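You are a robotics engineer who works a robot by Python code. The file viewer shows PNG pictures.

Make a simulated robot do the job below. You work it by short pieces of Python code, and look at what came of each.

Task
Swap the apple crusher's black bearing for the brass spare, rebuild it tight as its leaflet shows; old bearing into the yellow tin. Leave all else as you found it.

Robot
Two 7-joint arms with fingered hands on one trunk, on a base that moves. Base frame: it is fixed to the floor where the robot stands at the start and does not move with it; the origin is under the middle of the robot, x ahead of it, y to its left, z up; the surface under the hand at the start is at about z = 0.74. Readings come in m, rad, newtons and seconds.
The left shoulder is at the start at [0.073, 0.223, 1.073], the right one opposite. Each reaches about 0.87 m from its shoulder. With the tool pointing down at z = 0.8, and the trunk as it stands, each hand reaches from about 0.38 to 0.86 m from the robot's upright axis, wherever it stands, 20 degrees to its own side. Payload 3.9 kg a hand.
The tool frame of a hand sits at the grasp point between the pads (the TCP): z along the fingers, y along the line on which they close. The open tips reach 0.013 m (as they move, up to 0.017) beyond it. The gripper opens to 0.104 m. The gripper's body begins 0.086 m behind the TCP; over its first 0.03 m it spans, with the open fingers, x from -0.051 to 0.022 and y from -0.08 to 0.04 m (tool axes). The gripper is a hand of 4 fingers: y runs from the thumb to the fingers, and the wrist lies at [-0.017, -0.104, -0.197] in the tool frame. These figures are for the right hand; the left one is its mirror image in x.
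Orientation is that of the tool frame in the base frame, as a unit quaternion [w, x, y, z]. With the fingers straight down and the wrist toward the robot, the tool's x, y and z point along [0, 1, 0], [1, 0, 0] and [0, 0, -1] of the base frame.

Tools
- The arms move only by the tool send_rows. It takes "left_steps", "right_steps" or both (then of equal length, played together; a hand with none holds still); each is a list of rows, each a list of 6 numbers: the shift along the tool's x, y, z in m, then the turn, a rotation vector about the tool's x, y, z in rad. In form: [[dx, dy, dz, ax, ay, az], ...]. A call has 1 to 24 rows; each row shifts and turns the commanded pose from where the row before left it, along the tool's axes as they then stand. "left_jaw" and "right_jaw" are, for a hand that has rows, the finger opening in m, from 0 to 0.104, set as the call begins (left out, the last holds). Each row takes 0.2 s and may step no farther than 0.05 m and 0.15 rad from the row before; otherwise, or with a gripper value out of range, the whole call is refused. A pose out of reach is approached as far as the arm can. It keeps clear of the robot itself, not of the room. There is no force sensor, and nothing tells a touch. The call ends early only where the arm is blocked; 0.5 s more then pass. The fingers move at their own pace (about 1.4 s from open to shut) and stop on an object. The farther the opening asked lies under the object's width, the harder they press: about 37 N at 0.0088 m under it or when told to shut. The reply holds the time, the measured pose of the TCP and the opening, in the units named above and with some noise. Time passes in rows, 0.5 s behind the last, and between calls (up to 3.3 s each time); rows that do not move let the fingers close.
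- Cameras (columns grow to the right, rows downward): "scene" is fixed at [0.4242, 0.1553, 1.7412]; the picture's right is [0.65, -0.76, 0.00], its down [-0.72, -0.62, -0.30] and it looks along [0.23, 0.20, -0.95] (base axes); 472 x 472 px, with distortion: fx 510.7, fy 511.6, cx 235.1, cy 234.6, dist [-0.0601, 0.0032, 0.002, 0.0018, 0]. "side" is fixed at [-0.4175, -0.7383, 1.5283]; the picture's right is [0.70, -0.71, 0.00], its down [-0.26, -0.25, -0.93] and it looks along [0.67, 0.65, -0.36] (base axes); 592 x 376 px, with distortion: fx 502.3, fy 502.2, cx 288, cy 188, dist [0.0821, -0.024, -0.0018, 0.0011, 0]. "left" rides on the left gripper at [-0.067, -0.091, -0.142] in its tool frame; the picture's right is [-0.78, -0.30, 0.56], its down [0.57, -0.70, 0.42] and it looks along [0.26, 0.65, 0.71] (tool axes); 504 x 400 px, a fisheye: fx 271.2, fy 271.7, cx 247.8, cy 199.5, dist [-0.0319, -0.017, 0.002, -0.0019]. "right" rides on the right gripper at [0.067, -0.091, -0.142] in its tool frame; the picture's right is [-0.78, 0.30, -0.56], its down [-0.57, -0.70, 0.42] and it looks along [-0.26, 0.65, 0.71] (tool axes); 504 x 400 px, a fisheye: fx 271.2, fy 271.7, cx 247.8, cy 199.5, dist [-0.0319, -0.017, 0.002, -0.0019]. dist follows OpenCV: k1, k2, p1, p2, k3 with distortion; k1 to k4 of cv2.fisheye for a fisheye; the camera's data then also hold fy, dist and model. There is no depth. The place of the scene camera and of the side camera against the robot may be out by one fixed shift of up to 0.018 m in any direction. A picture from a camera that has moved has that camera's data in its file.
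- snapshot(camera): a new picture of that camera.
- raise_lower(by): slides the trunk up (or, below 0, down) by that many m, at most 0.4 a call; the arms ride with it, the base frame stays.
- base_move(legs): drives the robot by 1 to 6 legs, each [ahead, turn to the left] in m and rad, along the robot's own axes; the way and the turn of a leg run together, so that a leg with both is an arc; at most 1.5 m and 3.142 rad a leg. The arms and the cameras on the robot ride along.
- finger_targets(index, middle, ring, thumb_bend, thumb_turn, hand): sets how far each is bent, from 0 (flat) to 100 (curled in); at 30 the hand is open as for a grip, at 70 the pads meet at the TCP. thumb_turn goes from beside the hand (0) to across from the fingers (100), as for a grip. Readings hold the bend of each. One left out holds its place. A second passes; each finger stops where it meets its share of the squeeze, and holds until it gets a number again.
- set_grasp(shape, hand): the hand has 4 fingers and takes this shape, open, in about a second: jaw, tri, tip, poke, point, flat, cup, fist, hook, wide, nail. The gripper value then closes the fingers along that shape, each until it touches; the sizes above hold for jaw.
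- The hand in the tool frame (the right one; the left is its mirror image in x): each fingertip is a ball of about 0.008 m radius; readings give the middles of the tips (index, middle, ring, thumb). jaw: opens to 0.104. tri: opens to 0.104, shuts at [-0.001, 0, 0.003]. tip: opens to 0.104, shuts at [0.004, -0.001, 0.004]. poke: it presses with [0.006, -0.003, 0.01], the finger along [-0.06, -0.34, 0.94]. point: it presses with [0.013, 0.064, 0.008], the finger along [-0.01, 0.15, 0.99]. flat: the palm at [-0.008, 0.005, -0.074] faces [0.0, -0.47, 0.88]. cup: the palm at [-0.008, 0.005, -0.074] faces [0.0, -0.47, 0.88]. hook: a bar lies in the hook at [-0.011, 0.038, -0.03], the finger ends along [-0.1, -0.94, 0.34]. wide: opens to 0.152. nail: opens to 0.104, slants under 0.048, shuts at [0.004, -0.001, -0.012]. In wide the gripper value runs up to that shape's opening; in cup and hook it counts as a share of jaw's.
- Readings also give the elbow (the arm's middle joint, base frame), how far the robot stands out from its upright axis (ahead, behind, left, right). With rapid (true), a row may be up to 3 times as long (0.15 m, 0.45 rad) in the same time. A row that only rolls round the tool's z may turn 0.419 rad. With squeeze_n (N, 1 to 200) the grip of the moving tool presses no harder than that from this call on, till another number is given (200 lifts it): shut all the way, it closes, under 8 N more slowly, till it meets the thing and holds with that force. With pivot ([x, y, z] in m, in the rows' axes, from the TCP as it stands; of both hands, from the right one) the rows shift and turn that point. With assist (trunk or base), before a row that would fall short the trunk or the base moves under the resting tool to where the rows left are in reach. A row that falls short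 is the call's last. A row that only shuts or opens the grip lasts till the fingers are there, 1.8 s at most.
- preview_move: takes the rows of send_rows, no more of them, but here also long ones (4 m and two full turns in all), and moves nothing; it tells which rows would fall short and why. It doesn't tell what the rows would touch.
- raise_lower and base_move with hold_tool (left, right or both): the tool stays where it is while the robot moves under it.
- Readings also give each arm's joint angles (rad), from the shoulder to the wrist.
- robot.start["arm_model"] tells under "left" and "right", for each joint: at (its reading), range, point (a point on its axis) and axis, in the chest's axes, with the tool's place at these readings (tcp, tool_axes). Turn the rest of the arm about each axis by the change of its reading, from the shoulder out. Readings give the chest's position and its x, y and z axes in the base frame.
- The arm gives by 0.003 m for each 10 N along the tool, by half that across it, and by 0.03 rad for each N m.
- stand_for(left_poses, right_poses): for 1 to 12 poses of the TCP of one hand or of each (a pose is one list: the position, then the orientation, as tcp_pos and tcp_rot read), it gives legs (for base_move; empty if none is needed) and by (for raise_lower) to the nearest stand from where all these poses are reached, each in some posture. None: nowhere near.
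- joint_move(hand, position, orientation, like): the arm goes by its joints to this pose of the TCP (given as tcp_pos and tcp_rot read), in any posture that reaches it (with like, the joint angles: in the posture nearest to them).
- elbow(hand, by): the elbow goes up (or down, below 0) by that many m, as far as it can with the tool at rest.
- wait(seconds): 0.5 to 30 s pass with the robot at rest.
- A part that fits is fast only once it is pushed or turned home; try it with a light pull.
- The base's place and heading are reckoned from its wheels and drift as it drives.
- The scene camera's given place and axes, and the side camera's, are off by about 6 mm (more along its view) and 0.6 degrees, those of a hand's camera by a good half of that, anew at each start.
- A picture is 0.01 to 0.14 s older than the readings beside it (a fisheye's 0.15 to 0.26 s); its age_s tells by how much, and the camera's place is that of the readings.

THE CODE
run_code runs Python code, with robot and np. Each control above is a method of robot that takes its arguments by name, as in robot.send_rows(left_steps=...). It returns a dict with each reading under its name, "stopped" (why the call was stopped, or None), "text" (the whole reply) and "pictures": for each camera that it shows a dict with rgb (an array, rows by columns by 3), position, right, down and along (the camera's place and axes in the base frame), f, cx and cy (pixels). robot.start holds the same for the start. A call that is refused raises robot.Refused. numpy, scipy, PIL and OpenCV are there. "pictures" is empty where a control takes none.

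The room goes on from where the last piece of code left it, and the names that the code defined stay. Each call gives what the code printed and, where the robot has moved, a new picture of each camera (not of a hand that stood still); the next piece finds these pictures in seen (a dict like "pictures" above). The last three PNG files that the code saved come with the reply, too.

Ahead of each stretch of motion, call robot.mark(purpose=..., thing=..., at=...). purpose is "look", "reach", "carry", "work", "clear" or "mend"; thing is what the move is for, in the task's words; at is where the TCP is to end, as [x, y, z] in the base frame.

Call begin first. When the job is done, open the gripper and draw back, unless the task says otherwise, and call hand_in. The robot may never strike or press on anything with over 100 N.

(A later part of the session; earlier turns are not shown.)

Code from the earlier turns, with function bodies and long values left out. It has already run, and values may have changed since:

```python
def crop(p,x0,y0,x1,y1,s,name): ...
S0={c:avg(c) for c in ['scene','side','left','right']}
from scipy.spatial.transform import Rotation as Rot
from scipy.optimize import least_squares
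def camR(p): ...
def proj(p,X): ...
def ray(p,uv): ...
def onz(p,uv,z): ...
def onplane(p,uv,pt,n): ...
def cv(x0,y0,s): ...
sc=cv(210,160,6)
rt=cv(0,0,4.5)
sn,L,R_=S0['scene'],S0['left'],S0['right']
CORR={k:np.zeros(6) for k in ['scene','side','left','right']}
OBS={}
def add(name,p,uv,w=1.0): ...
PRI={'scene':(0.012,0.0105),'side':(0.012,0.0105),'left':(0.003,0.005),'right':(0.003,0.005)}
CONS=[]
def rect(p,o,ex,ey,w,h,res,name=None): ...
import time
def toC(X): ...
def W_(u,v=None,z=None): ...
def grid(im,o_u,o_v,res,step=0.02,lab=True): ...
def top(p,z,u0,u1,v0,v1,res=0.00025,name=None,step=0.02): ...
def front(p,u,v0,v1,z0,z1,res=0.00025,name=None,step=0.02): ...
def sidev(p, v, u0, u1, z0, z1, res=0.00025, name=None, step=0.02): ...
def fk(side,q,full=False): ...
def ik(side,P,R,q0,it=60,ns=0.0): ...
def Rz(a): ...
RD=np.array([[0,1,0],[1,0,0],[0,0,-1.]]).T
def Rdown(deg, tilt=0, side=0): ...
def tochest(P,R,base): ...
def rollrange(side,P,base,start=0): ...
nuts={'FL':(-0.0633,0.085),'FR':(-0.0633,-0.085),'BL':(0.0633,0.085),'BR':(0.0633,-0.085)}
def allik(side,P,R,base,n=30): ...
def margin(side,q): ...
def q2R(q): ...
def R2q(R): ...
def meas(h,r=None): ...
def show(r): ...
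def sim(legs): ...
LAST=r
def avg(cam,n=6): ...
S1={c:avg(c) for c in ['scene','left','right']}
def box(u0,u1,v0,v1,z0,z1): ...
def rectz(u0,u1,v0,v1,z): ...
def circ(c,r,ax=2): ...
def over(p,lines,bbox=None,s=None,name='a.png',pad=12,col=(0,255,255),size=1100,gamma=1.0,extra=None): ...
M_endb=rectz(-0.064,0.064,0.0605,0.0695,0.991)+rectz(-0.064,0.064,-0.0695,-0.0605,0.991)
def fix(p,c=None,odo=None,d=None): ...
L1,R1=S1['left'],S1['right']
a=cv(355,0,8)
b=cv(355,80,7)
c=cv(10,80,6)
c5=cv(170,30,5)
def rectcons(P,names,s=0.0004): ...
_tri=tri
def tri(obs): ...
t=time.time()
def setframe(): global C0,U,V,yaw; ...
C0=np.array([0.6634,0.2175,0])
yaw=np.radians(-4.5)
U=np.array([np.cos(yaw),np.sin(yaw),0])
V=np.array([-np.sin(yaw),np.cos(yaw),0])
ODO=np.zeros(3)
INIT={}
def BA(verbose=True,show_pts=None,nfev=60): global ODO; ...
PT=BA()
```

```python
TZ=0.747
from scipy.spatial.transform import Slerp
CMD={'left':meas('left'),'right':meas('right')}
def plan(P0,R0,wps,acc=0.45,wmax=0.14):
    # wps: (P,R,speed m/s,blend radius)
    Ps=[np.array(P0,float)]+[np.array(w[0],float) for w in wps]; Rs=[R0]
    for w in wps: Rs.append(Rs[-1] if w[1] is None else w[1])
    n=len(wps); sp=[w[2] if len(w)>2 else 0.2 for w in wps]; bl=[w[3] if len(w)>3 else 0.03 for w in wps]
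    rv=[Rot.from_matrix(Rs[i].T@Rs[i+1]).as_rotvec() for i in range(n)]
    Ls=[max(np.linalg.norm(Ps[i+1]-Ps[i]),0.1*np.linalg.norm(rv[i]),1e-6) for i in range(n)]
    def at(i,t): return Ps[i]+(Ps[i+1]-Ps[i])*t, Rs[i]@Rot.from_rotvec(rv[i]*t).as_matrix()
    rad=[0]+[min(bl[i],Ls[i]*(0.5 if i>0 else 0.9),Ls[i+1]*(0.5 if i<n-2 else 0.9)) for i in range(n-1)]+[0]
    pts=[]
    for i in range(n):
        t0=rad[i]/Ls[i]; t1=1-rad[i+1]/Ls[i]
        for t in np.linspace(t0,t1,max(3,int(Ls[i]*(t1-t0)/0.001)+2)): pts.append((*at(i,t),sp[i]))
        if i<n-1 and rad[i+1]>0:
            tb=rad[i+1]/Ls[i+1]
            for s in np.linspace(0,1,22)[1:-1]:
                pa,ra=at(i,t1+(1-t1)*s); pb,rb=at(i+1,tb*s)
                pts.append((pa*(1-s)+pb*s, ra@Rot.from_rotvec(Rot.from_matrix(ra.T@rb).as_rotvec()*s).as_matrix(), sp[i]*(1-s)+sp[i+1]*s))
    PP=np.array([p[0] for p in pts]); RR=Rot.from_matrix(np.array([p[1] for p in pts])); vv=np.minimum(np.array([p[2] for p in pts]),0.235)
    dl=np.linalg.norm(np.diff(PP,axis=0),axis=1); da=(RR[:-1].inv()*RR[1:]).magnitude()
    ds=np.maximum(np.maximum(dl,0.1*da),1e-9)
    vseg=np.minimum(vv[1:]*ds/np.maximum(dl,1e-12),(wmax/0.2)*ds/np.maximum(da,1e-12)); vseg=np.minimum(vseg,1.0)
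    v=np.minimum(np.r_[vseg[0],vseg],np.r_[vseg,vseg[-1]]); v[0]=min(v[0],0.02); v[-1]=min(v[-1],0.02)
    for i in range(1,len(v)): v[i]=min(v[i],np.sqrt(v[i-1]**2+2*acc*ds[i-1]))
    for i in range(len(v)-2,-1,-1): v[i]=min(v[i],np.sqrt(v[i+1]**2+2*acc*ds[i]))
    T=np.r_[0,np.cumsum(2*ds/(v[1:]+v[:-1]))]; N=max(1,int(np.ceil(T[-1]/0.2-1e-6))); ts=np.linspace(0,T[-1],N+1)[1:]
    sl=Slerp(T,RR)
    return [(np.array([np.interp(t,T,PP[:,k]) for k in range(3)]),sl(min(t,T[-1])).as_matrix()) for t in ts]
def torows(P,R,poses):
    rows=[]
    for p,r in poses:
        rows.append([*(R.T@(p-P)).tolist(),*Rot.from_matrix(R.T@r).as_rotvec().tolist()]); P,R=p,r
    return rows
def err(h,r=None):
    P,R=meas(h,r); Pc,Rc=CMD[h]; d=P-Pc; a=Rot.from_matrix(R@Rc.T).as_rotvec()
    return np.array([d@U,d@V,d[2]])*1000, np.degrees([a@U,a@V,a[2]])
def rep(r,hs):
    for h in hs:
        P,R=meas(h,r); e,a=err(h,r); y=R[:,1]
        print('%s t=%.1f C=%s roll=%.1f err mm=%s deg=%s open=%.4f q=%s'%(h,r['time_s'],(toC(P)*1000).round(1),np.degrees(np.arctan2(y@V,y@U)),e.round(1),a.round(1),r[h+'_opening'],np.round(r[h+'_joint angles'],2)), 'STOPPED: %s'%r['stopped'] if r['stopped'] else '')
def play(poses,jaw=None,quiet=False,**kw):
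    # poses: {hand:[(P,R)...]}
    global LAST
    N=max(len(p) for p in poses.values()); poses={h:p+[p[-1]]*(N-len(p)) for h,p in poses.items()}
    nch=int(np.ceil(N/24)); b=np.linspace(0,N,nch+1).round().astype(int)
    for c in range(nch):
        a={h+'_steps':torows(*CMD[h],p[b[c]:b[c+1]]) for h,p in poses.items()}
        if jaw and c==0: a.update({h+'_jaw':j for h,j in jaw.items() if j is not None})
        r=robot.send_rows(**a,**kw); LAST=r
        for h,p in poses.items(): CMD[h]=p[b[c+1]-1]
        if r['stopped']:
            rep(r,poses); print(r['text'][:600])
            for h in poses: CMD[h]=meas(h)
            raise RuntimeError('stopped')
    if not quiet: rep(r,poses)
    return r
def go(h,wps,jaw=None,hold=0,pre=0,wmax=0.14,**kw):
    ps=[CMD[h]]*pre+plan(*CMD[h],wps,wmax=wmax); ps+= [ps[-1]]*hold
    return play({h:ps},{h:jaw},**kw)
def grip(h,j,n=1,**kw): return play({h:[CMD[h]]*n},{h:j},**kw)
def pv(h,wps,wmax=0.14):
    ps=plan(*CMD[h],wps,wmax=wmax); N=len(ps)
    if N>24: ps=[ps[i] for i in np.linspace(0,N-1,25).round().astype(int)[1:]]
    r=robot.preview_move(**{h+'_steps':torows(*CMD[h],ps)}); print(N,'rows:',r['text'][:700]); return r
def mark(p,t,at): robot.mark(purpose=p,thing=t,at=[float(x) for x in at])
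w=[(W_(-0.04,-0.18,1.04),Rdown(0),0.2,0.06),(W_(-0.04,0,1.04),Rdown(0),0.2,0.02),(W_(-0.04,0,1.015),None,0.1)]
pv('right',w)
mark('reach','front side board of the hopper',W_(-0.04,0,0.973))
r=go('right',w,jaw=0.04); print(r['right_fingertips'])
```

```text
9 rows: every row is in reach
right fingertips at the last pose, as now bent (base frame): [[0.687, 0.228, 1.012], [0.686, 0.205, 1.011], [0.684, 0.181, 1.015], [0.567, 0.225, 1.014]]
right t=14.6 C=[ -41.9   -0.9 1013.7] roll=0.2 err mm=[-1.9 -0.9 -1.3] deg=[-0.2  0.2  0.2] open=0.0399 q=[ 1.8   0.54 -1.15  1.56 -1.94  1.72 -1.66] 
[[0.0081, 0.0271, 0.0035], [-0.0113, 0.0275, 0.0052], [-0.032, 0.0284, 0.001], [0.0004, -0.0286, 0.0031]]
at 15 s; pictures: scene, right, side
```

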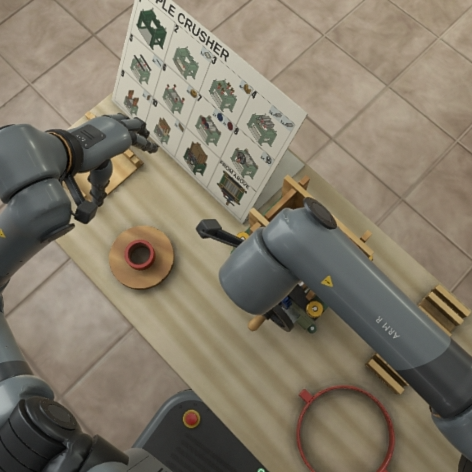

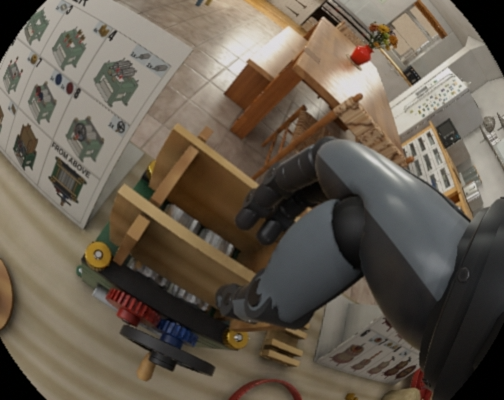

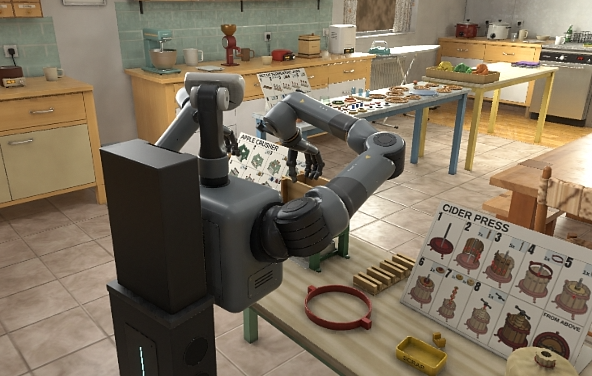

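```python
R2=avg('right'); LOG=[]
M_studs=sum([circ([u,v,0.8976],0.003) for u,v in nuts.values()],[])
M_sideb=rectz(-0.044,-0.036,-0.091,0.091,0.991)+rectz(0.036,0.044,-0.091,0.091,0.991)
over(R2,M_studs+M_sideb+M_endb,bbox=(70,110,270,390),s=5,name='a.png')
crop(R2,70,230,260,390,7,'b.png'); crop(R2,0,0,210,240,5,'c.png')
print(R2['position'], meas('right')[0]+meas('right')[1]@[0.067,-0.091,-0.142])
```

```text
a.png right cv(70,110,5)
[0.5419 0.2925 1.1573] [0.5407 0.2942 1.1557]
at 15 s; pictures: a.png, b.png, c.png
```

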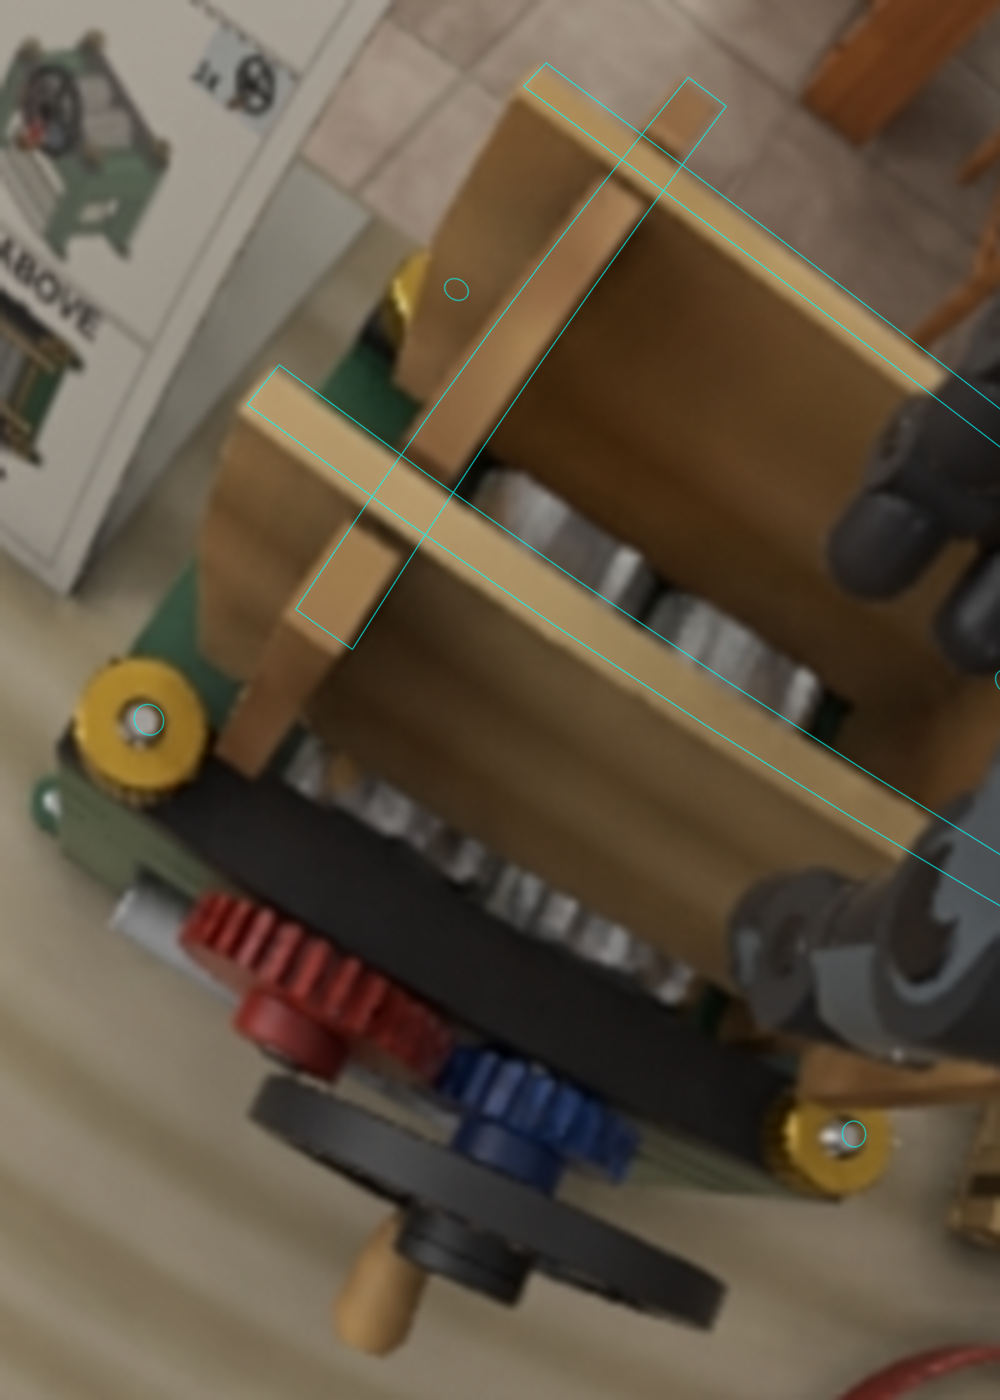

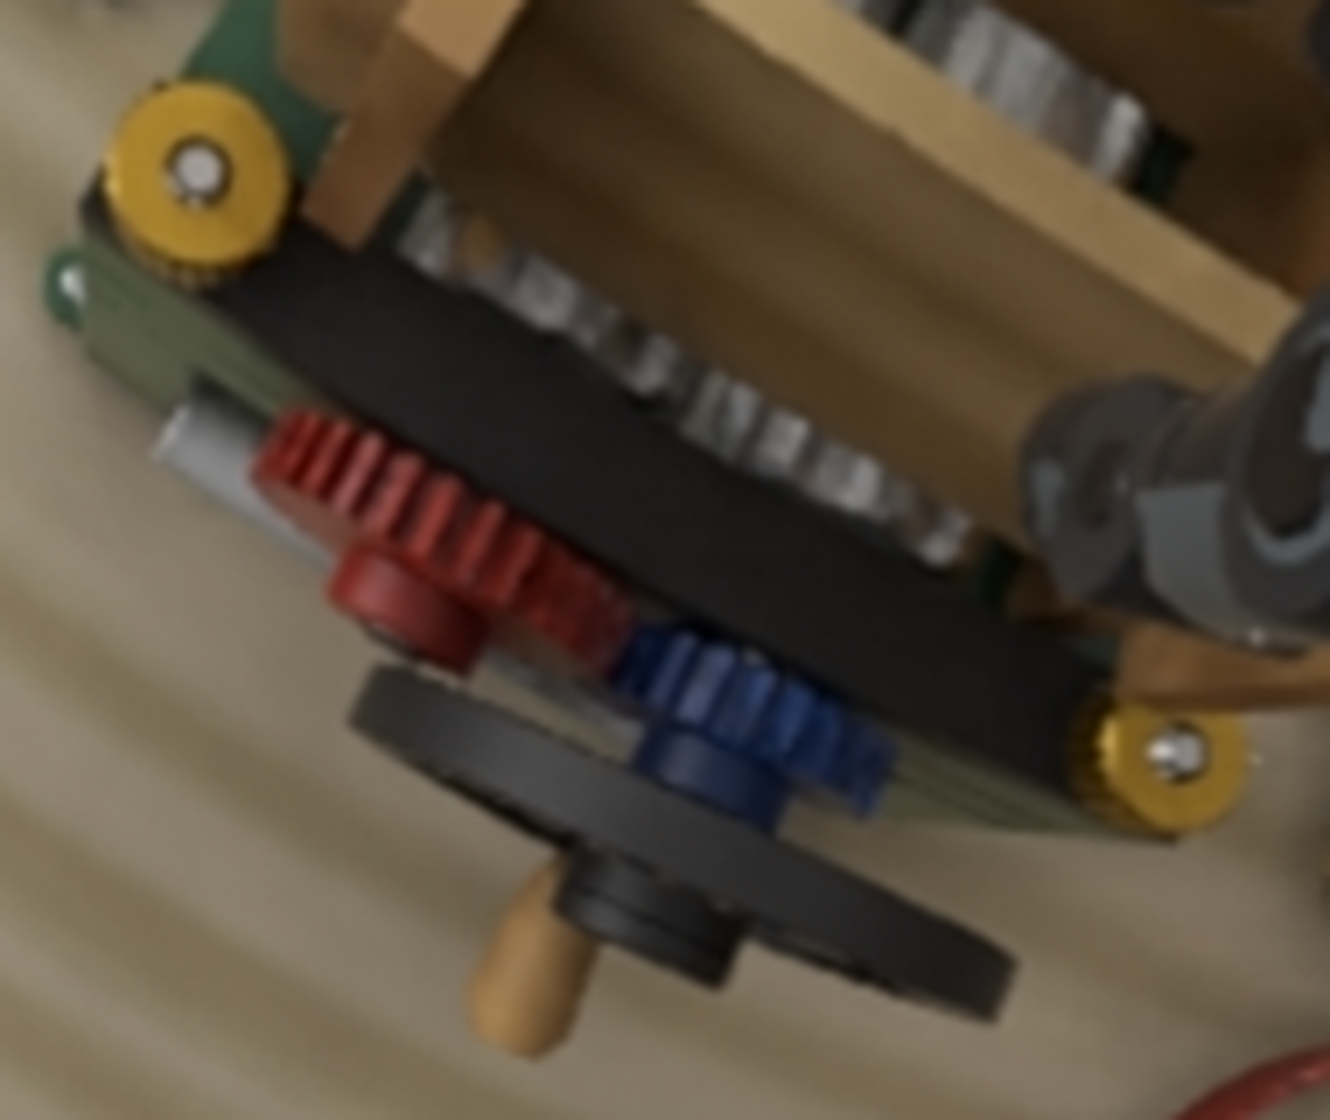

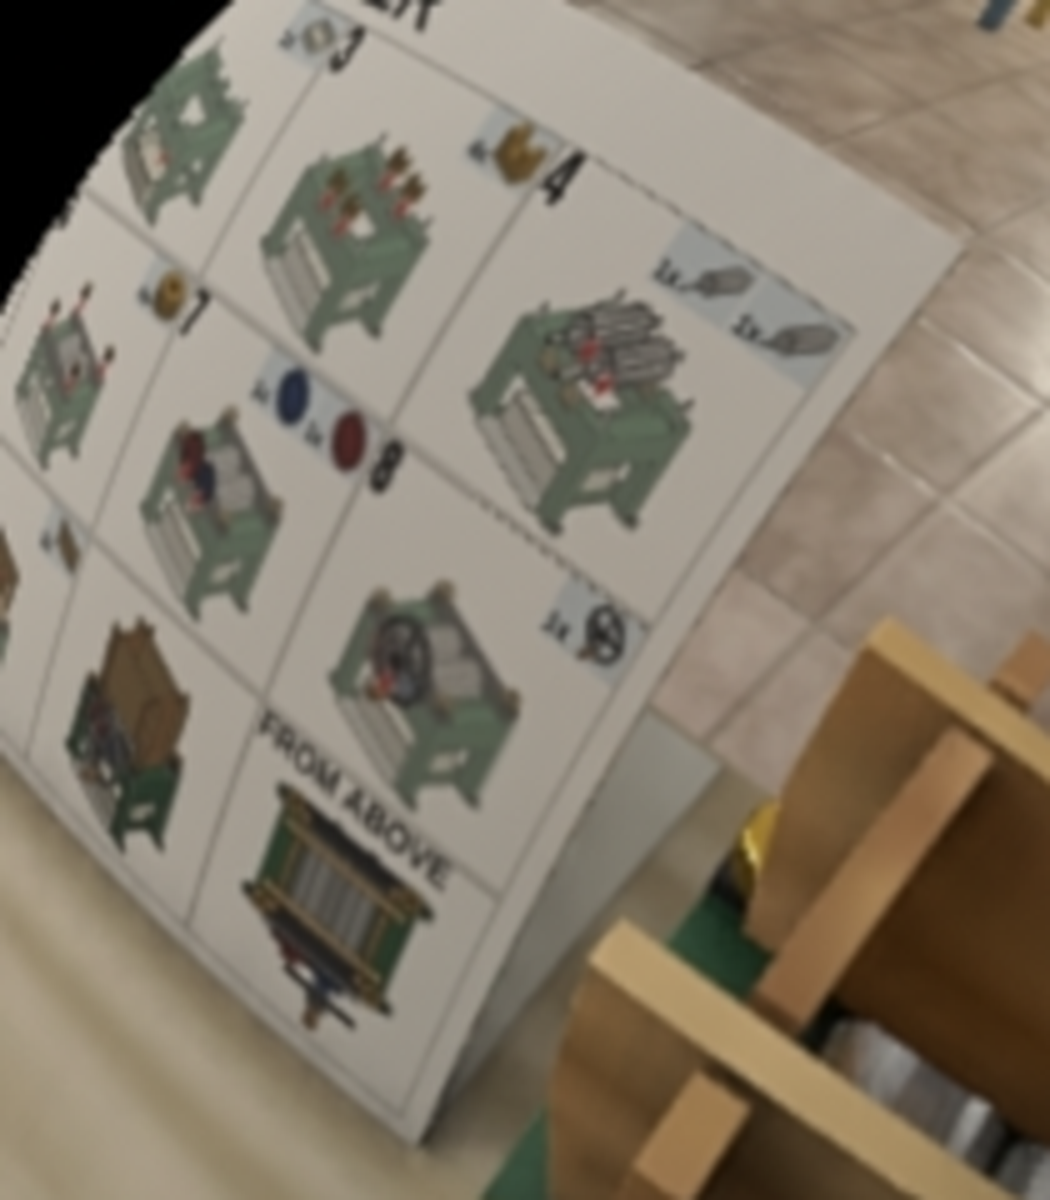

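```python
a=cv(70,110,5); b=cv(70,230,7); c=cv(0,0,5)
add('studFL',R2,b(201,171)); add('studFR',R2,b(1183,750)); add('frontboard_L_front',R2,c(590,959)); add('backboard_L_front',R2,c(866,643)); add('leaf_BR',R2,c(417,1147)); add('leaf_TR',R2,c(972,235))
add('frontboard_L_back',R2,c(623,918)); add('frontboard_L_back',L1,cv(355,0,8)(369,666)); add('frontboard_L_back',sn,sc(259,286))
PT=BA(); setframe()
for k in PT:
    if 'board' in k or 'stud' in k or 'rack' in k: print(k,(toC(PT[k])*1000).round(1))
r=go('right',[(W_(-0.039,0.001,0.974),Rdown(0),0.1)])
r=grip('right',0.0,squeeze_n=25); print(r['right_fingertips'],r['right_bend'])
mark('carry','front side board of the hopper',W_(0.155,-0.26,0.83))
r=go('right',[(W_(-0.039,0.001,0.982),None,0.03)]); print(r['right_fingertips'])
```

```text
cost 45.71598776611951 256 138 9
scene [-0.0047  0.0114 -0.0109  0.0047  0.0021 -0.0007]
side [ 0.0025  0.0006 -0.0061 -0.0002 -0.0018  0.0018]
left [-0.0018  0.0009 -0.001   0.001   0.0003  0.001 ]
right [-0.0008 -0.0004  0.0021 -0.0047 -0.0013  0.004 ]
odo [ 0.0025  0.0004 -0.0027]
left [-0.0003  0.0001  0.0003  0.0001 -0.0006  0.0012]
left [ 0.0002 -0.     -0.0003  0.      0.0006 -0.001 ]
right [ 0.0003 -0.0004  0.      0.001   0.      0.0008]
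right [ 0.0002  0.0003 -0.     -0.0005 -0.0001  0.    ]
right [-0.0006  0.0001  0.0001 -0.0012 -0.0001 -0.0002]
footFL [-63.8 107.  750.3] [('sc', 1.3, -0.8), ('le', -0.0, 0.2), ('le', 0.4, 0.0)]
backboard_L_front [ 35.6  91.8 990.7] [('sc', -0.0, 0.3), ('le', 0.4, 1.6), ('le', 0.2, -0.4), ('ri', 0.0, -0.6)]
leaf_TR [ 138.8  139.9 1008.4] [('sc', -0.1, -0.3), ('le', -0.3, -0.3), ('si', 0.0, -0.1), ('le', -0.0, -0.2), ('ri', -0.2, 0.9)]
C0 [0.6683 0.2178 0.    ] yaw -4.5487939864734654
studFL [-63.9  85.1 896.9]
studFR [-63.7 -85.2 897. ]
frontboard_R_front [-44.6 -90.7 991.7]
frontboard_R_back [-36.6 -91.2 992.4]
frontboard_L_front [-44.4  91.  990.8]
backboard_R_back [ 43.  -91.1 991.5]
backboard_L_front [ 35.1  91.3 990.7]
rack_nearL [ -42.2 -223.9  771.6]
rack_farL [ 172.4 -225.7  771.6]
rack_farR [ 170.3 -304.2  774.4]
rack_r7_R [ 139.  -304.8  769.8]
rack_nearR [ -42.6 -303.6  772. ]
studBL [ 63.6  85.2 896.9]
studBR [ 63.9 -85.1 897.1]
frontboard_L_back [-36.3  91.1 991.5]
right t=15.6 C=[-38.1   0.6 972.9] roll=0.1 err mm=[ 0.9 -0.4 -1.1] deg=[-0.2  0.2  0.1] open=0.0398 q=[ 1.74  0.53 -1.2   1.59 -1.98  1.68 -1.61] 
right t=17.9 C=[-37.6   0.7 972.8] roll=0.3 err mm=[ 1.4 -0.3 -1.2] deg=[-0.2  0.2  0.3] open=0.0031 q=[ 1.74  0.53 -1.2   1.59 -1.98  1.67 -1.61] 
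[[0.0072, 0.0078, 0.004], [-0.0107, 0.0078, 0.0038], [-0.0297, 0.007, 0.0011], [0.0004, -0.0115, 0.0023]] [70.0, 70.0, 70.0, 67.0, 100.0]
right t=18.5 C=[-39.    1.2 980.2] roll=0.3 err mm=[ 0.   0.2 -1.8] deg=[-0.1  0.1  0.3] open=0.0026 q=[ 1.76  0.53 -1.19  1.59 -1.98  1.68 -1.62] 
[[0.0072, 0.0078, 0.004], [-0.0107, 0.0078, 0.0038], [-0.0297, 0.007, 0.0011], [0.0004, -0.0115, 0.0023]]
at 19 s; pictures: scene, right, side
```

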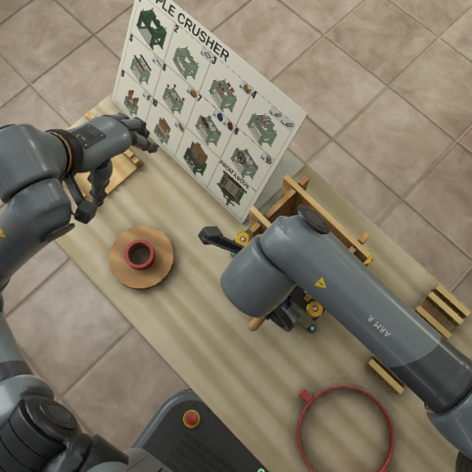

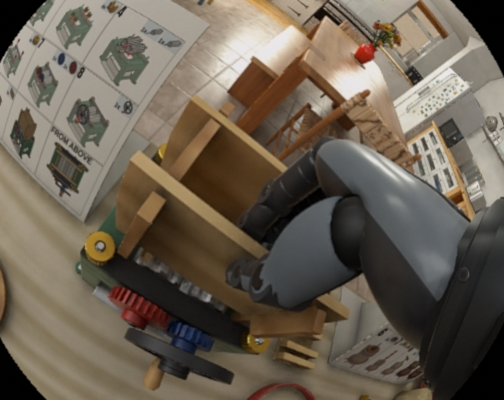

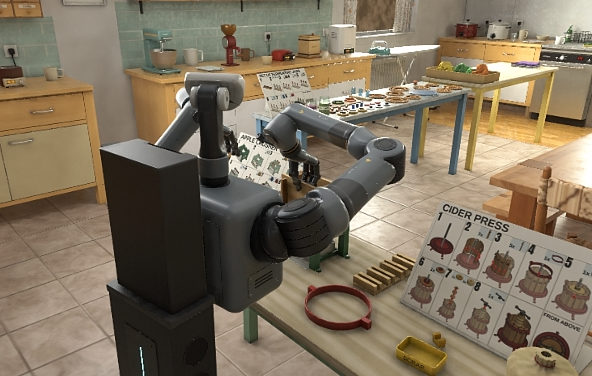

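```python
R3=avg('right',3); L3=avg('left',3)
def sideboard(u,z=0.991,v=0,t=0.004):
    o=[]
    prof=[(-0.091,0),(0.091,0),(0.091,-0.045),(0.082,-0.095),(-0.082,-0.095),(-0.091,-0.045),(-0.091,0)]
    for du in(-t,t):
        for i in range(6): o.append(np.linspace([u+du,v+prof[i][0],z+prof[i][1]],[u+du,v+prof[i+1][0],z+prof[i+1][1]],8))
    for p in prof[:6]: o.append(np.linspace([u-t,v+p[0],z+p[1]],[u+t,v+p[0],z+p[1]],2))
    return o
over(R3,sideboard(-0.040,0.999),name='a.png',extra=M_studs+M_endb); over(L3,sideboard(-0.040,0.999),name='b.png',extra=M_studs+M_endb,pad=20)
```

```text
a.png right cv(106,142,4)
b.png left cv(380,11,7)
at 19 s; pictures: a.png, b.png
```

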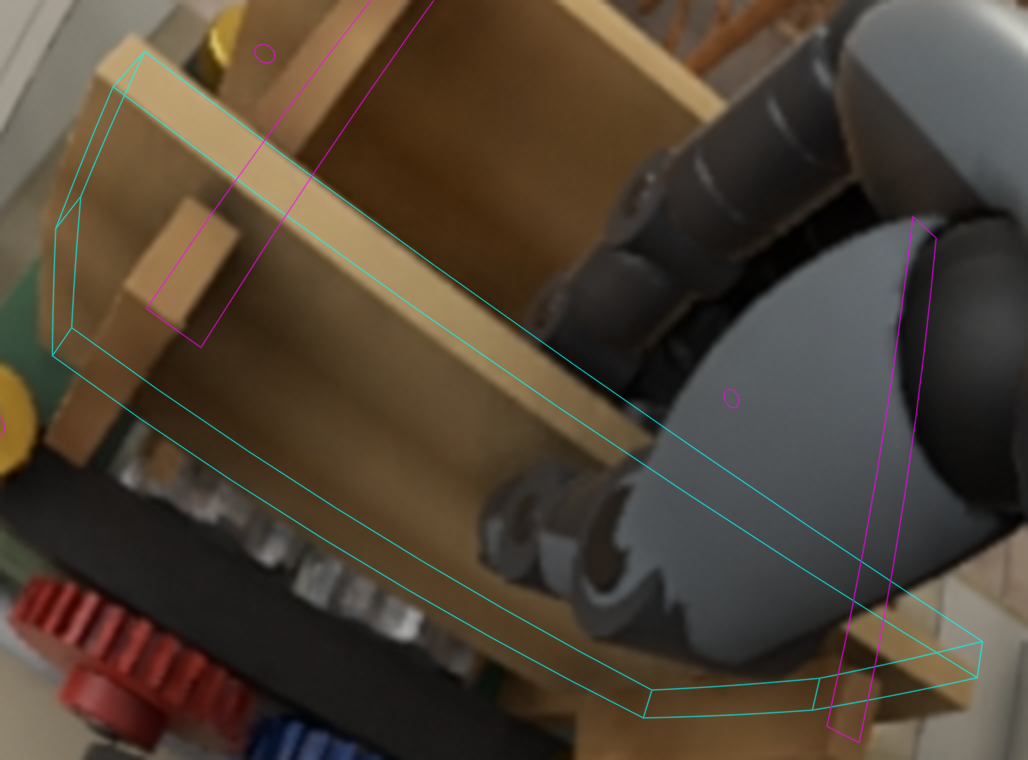

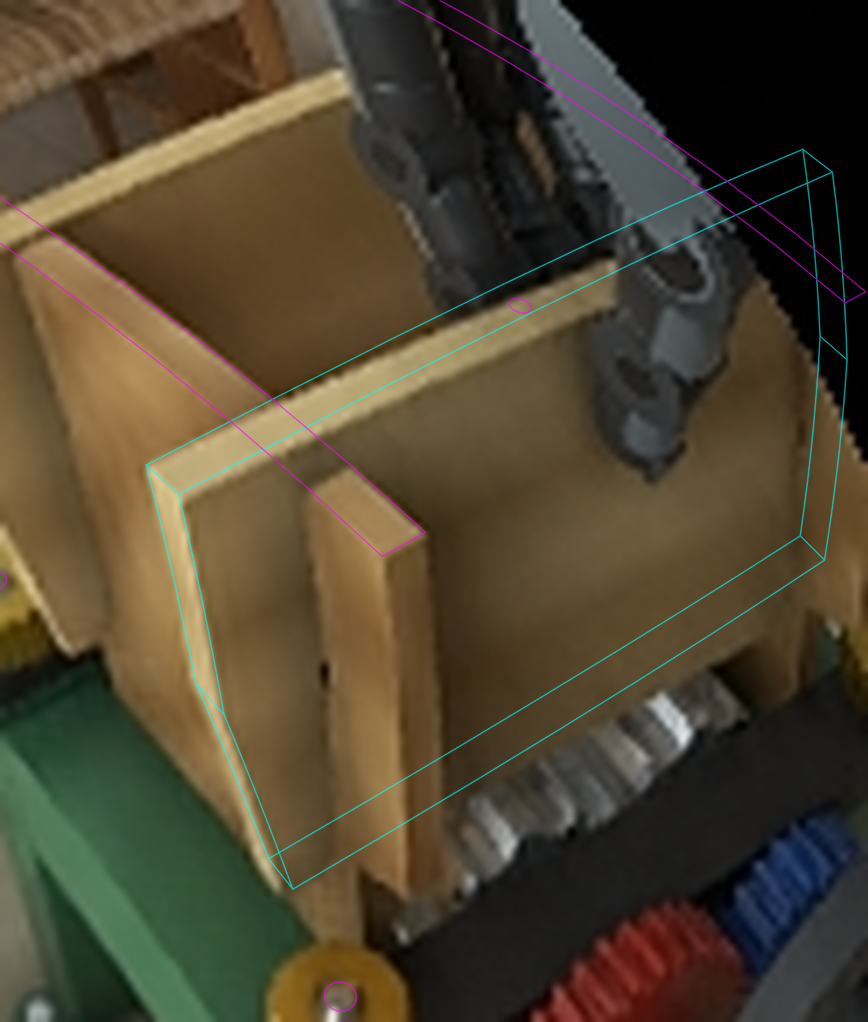

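```python
print(R3['age_s'],L3['age_s'])
LAST=robot.wait(seconds=0.5); rep(LAST,['right']); print(LAST['right_fingertips'])
R3=avg('right',3); L3=avg('left',3)
over(R3,sideboard(-0.040,0.999),name='a.png',extra=M_studs+M_endb,pad=25); over(L3,sideboard(-0.040,0.999),name='b.png',extra=M_studs+M_endb,pad=20)
```

```text
0.224 0.185
right t=19.0 C=[-39.    1.3 980.1] roll=0.3 err mm=[-0.   0.3 -1.9] deg=[-0.1  0.1  0.3] open=0.0026 q=[ 1.76  0.53 -1.19  1.59 -1.98  1.68 -1.62] 
[[0.0072, 0.0078, 0.004], [-0.0107, 0.0078, 0.0038], [-0.0297, 0.007, 0.0011], [0.0004, -0.0115, 0.0023]]
a.png right cv(93,129,3)
b.png left cv(380,11,7)
at 19 s; pictures: scene, side, a.png, b.png
```

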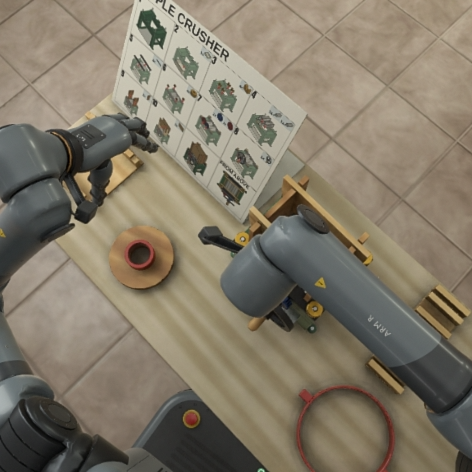

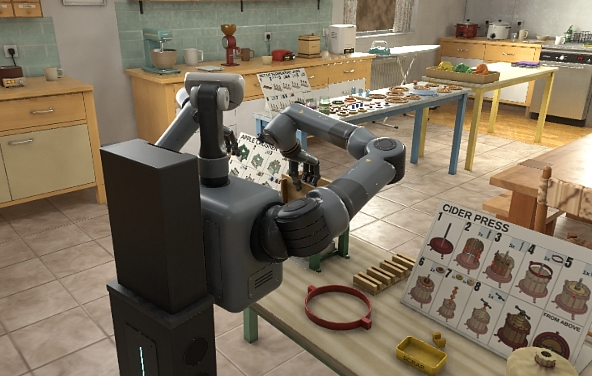

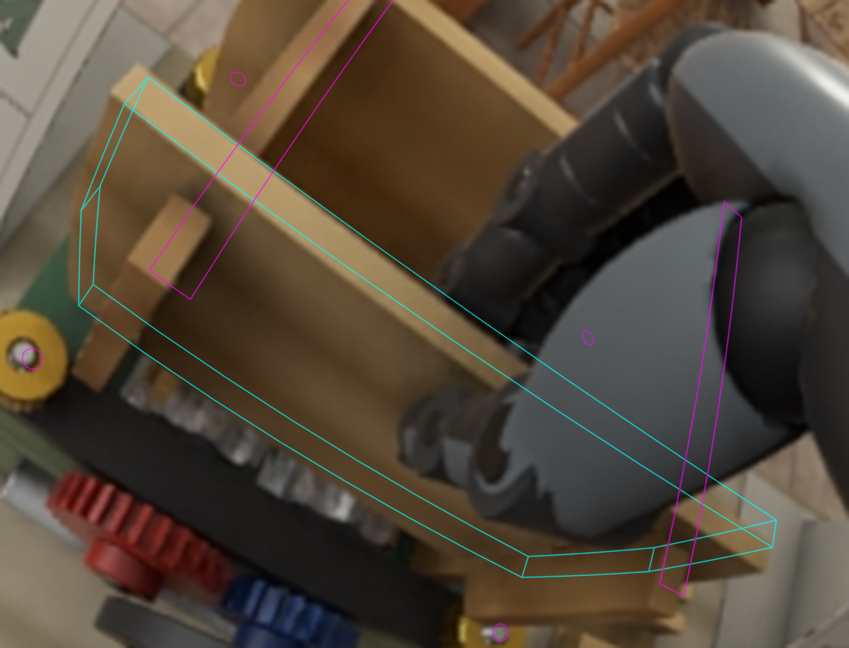

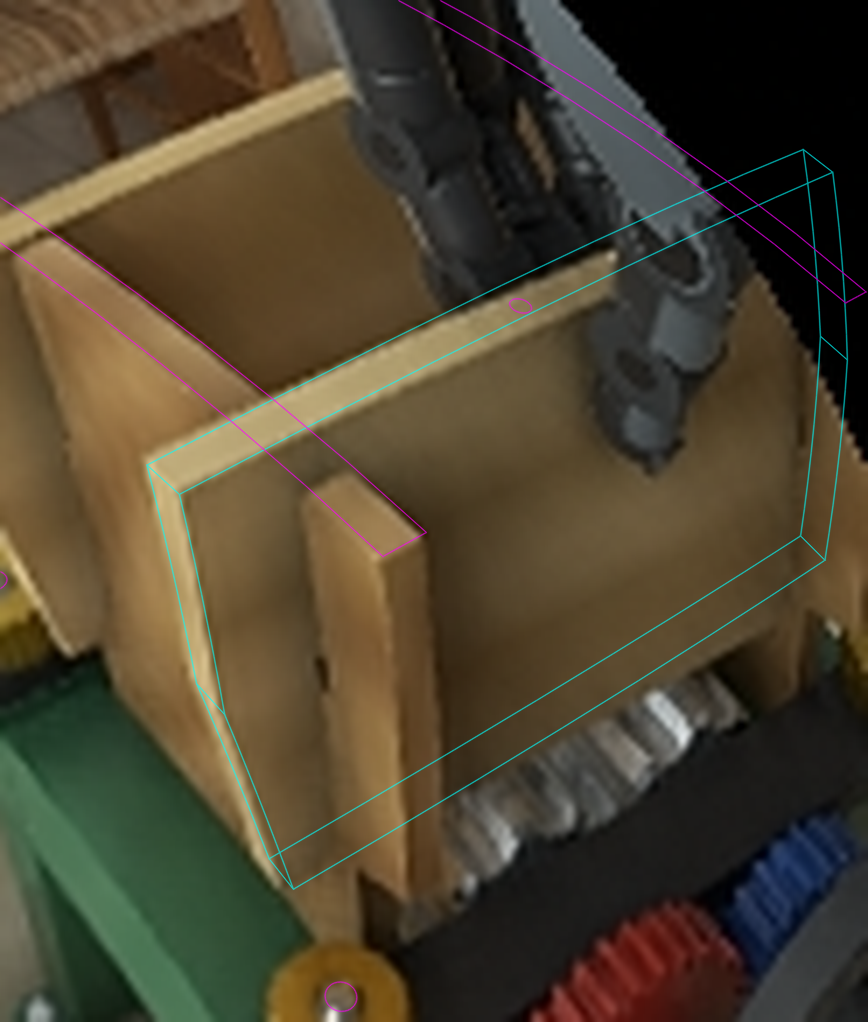

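```python
crop(R3,70,130,230,310,7,'a.png'); crop(R3,220,260,370,380,8,'b.png'); crop(L3,380,20,504,170,8,'c.png')
```

```text
at 19 s; pictures: a.png, b.png, c.png
```

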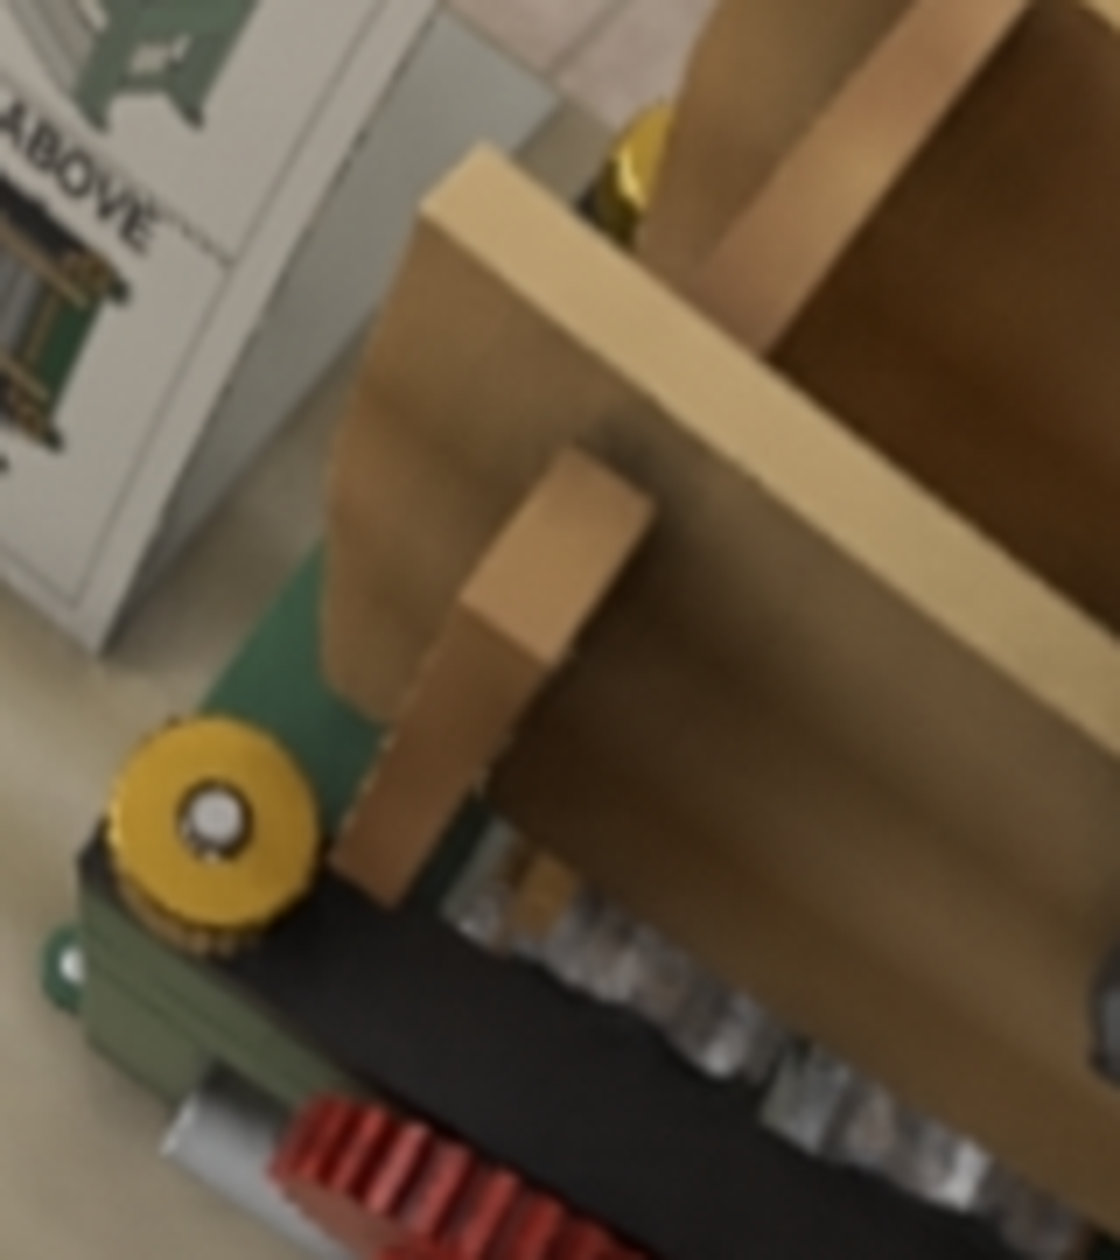

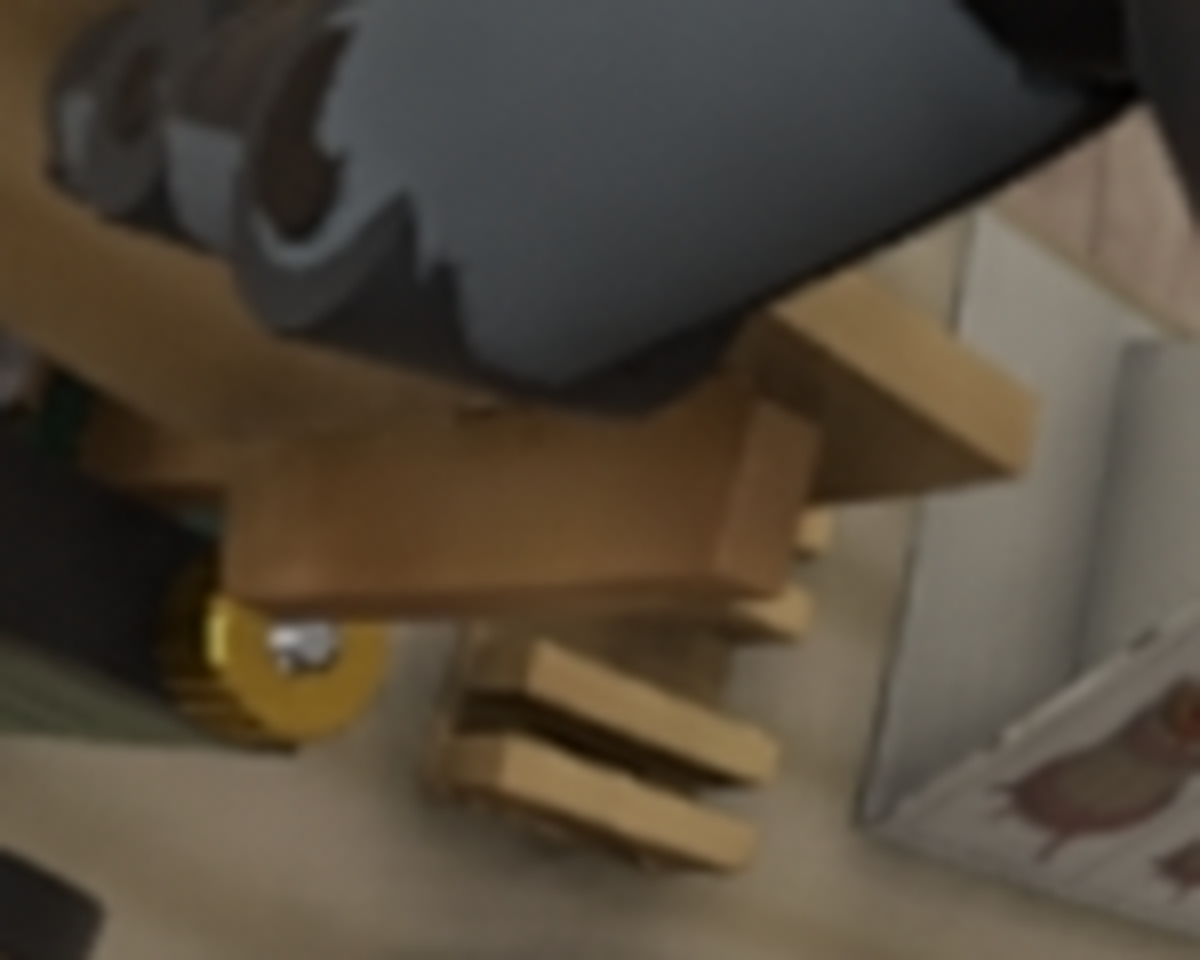

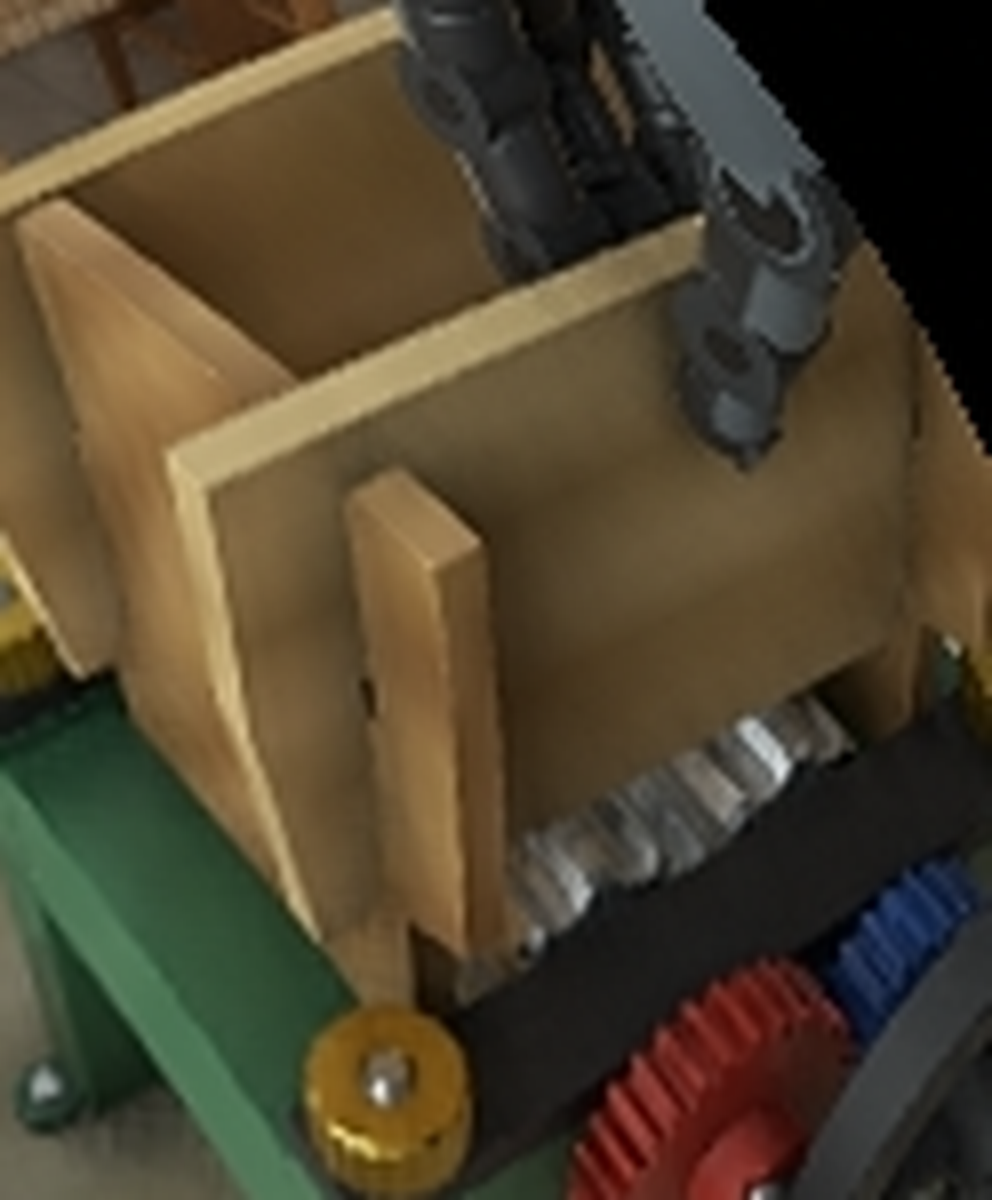

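```python
a=cv(70,130,7); b=cv(220,260,8); c=cv(380,20,8)
add('studFL',R3,a(215,815)); add('studFR',R3,b(313,641)); add('leaf_BR',R3,a(96,657)); add('press_BL',R3,b(865,826)); add('rack_nearL',R3,b(499,790),0.6); add('rack_nearR',R3,b(741,870),0.6)
def fitpose(pts,edges=(),x0=np.zeros(6),prior=(0.01,0.1),center=np.zeros(3),verbose=True,fixed=None):
    # pts:(pic,uv,local point); edges:(pic,uv,local a,local b); pose in crusher frame: X=center+t+R*local
    fx={}
    for o in list(pts)+list(edges): fx.setdefault(id(o[0]),fix(o[0]))
    def tf(x,l): return W_(np.array(center)+x[:3]+Rot.from_rotvec(x[3:]).apply(l))
    pr=np.r_[np.broadcast_to(prior[0],3),np.broadcast_to(prior[1],3)]
    def f(x):
        res=[]
        for p,uv,l in pts: res+=list(proj(fx[id(p)],tf(x,l))[0]-uv)
        for p,uv,la,lb in edges:
            q=proj(fx[id(p)],tf(x,np.linspace(la,lb,41))); d=np.linalg.norm(q-uv,axis=1); i=min(max(d.argmin(),1),39); t=q[i+1]-q[i-1]; t/=np.linalg.norm(t); e=uv-q[i]; res.append(e[0]*t[1]-e[1]*t[0])
        return np.r_[np.array(res)/0.4,(x-x0)/pr]
    s=least_squares(f,x0,x_scale=0.01)
    if verbose:
        sd=np.sqrt(np.diag(np.linalg.inv(s.jac.T@s.jac)))
        print('pos',((np.array(center)+s.x[:3])*1000).round(1),'rot deg',np.degrees(s.x[3:]).round(2),'sd',(sd[:3]*1000).round(1),np.degrees(sd[3:]).round(1),'res',(s.fun[:-6]*0.4).round(1))
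    return np.array(center)+s.x[:3],Rot.from_rotvec(s.x[3:]).as_matrix()
# loosen stale picture R2
for k in OBS: OBS[k]=[(p,uv,w*(0.4 if p is R2 else 1)) for p,uv,w in OBS[k]]
PT=BA(show_pts=['studFL','studFR']); setframe()
T_=0.004
pts=[(R3,a(421,208),[-T_,0.091,0]),(R3,a(483,141),[T_,0.091,0]),(R3,b(1022,477),[-T_,-0.091,0]),(R3,b(1041,396),[T_,-0.091,0]),(L3,c(206,490),[-T_,0.091,0]),(L3,c(166,452),[T_,0.091,0]),(L3,c(322,946),[-T_,0.082,-0.095]),(R3,a(324,676),[-T_,0.082,-0.095])]
edges=[(L3,c(690,257),[-T_,0.091,0],[-T_,-0.091,0]),(L3,c(690,216),[T_,0.091,0],[T_,-0.091,0]),(L3,c(850,668),[-T_,0.091,-0.095],[-T_,-0.091,-0.095]),(L3,c(560,815),[-T_,0.091,-0.095],[-T_,-0.091,-0.095])]
fitpose(pts,edges,center=[-0.04,0,0.995])
```

```text
cost 47.53074945177899 274 144 9
scene [-0.0026  0.0107 -0.0135  0.0043  0.0048 -0.0015]
side [ 0.002  -0.0001 -0.0084  0.0006 -0.0023  0.0013]
left [-0.0028  0.001  -0.0007  0.002   0.001   0.0003]
right [-0.0002  0.0003  0.003  -0.0068  0.0013  0.0012]
odo [ 0.0022  0.0002 -0.0024]
left [-0.0002  0.0001  0.0002 -0.     -0.0007  0.001 ]
left [ 0.0001 -0.     -0.0002  0.0003  0.0008 -0.0009]
right [-0.0001 -0.0007 -0.0002 -0.0005  0.0006  0.0001]
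right [ 0.0004  0.0006  0.0006  0.0005 -0.0003  0.0002]
right [ 0.0003  0.     -0.0002 -0.0002 -0.0002 -0.    ]
right [-0.0006  0.     -0.0001 -0.0009  0.0001 -0.0001]
studFL [-63.2  86.8 896.3] [('sc', -0.1, -0.0), ('le', 0.0, -0.3), ('le', -0.4, 0.1), ('ri', -0.7, -0.4), ('ri', 0.2, 0.6)]
studFR [-63.3 -85.  896.3] [('sc', 0.2, 0.2), ('le', -0.0, -0.2), ('ri', -0.3, 0.0), ('si', -0.3, 0.0), ('ri', -0.0, -0.1), ('ri', 1.1, 0.7), ('ri', 0.1, -0.3)]
footFL [-63.9 108.  749. ] [('sc', 1.3, -0.8), ('le', -0.1, 0.2), ('le', 0.4, 0.0)]
backboard_L_front [ 36.7  92.4 990.2] [('sc', 0.0, 0.2), ('le', 0.2, 1.5), ('le', 0.0, -0.6), ('ri', -0.0, -1.3)]
leaf_TR [ 140.4  140.4 1007.1] [('sc', -0.1, -0.3), ('le', -0.1, -0.2), ('si', 0.1, -0.1), ('le', 0.1, -0.0), ('ri', -0.7, 1.3)]
frontboard_L_back [-35.   92.1 990.6] [('ri', 0.1, -1.1), ('le', 0.4, 0.1), ('sc', 0.0, -0.2)]
C0 [0.669  0.2186 0.    ] yaw -4.584534567715926
pos [-44.8   0.6 999.7] rot deg [ 0.67 -0.8  -2.18] sd [0.2 0.2 0.2] [0.2 0.2 0.1] res [ 0.1 -0.9 -0.1  0.1  0.2 -0.5 -0.4  0.4 -0.3 -0.3  0.3  0.   0.6 -0.7 -0.3  0.7  1.2  0.7 -1.3  0.1]
at 19 s; pictures: none, as the robot has not moved
```

```python
def RC(): return Rz(yaw)
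def inhand(h,pc,Rc):
    P,R=meas(h); return R.T@(W_(pc)-P), R.T@RC()@Rc
def handfor(ih,pc,Rc=np.eye(3)):
    R=RC()@Rc@ih[1].T; return W_(pc)-R@ih[0],R
def sync(h):
    # commanded pose taken as the measured one (free air only)
    CMD[h]=meas(h)
pc,Rc=fitpose(pts,edges,center=[-0.04,0,0.995],verbose=False)
IH=inhand('right',pc,Rc); print(IH[0],np.degrees(Rot.from_matrix(IH[1]@RD).as_rotvec()))
P,R=meas('right'); CMD['right']=(P+[0,0,0.0007],R)
w=[(*handfor(IH,[-0.040,0,1.010]),0.04,0.005),(*handfor(IH,[-0.040,0,1.115]),0.14,0.015),(*handfor(IH,[0.02,-0.15,1.125]),0.2,0.05),(*handfor(IH,[0.155,-0.255,1.03]),0.2,0.06),(*handfor(IH,[0.155,-0.255,0.885]),0.15)]
pv('right',w)
r=go('right',w,hold=2)
```

```text
[ 0.0002 -0.0052 -0.0196] [-0.8732  0.7507  2.4673]
19 rows: every row is in reach
right fingertips at the last pose, as now bent (base frame): [[0.815, -0.043, 0.862], [0.813, -0.061, 0.862], [0.813, -0.08, 0.866], [0.795, -0.049, 0.864]]
right t=23.5 C=[ 158.8 -256.8  866.7] roll=2.1 err mm=[-1.1 -1.6  1.3] deg=[ 0.1 -0.1 -0.3] open=0.0025 q=[ 1.28  1.1  -1.15  1.53 -2.04  1.16 -2.23]
at 23 s; pictures: scene, right, side
```

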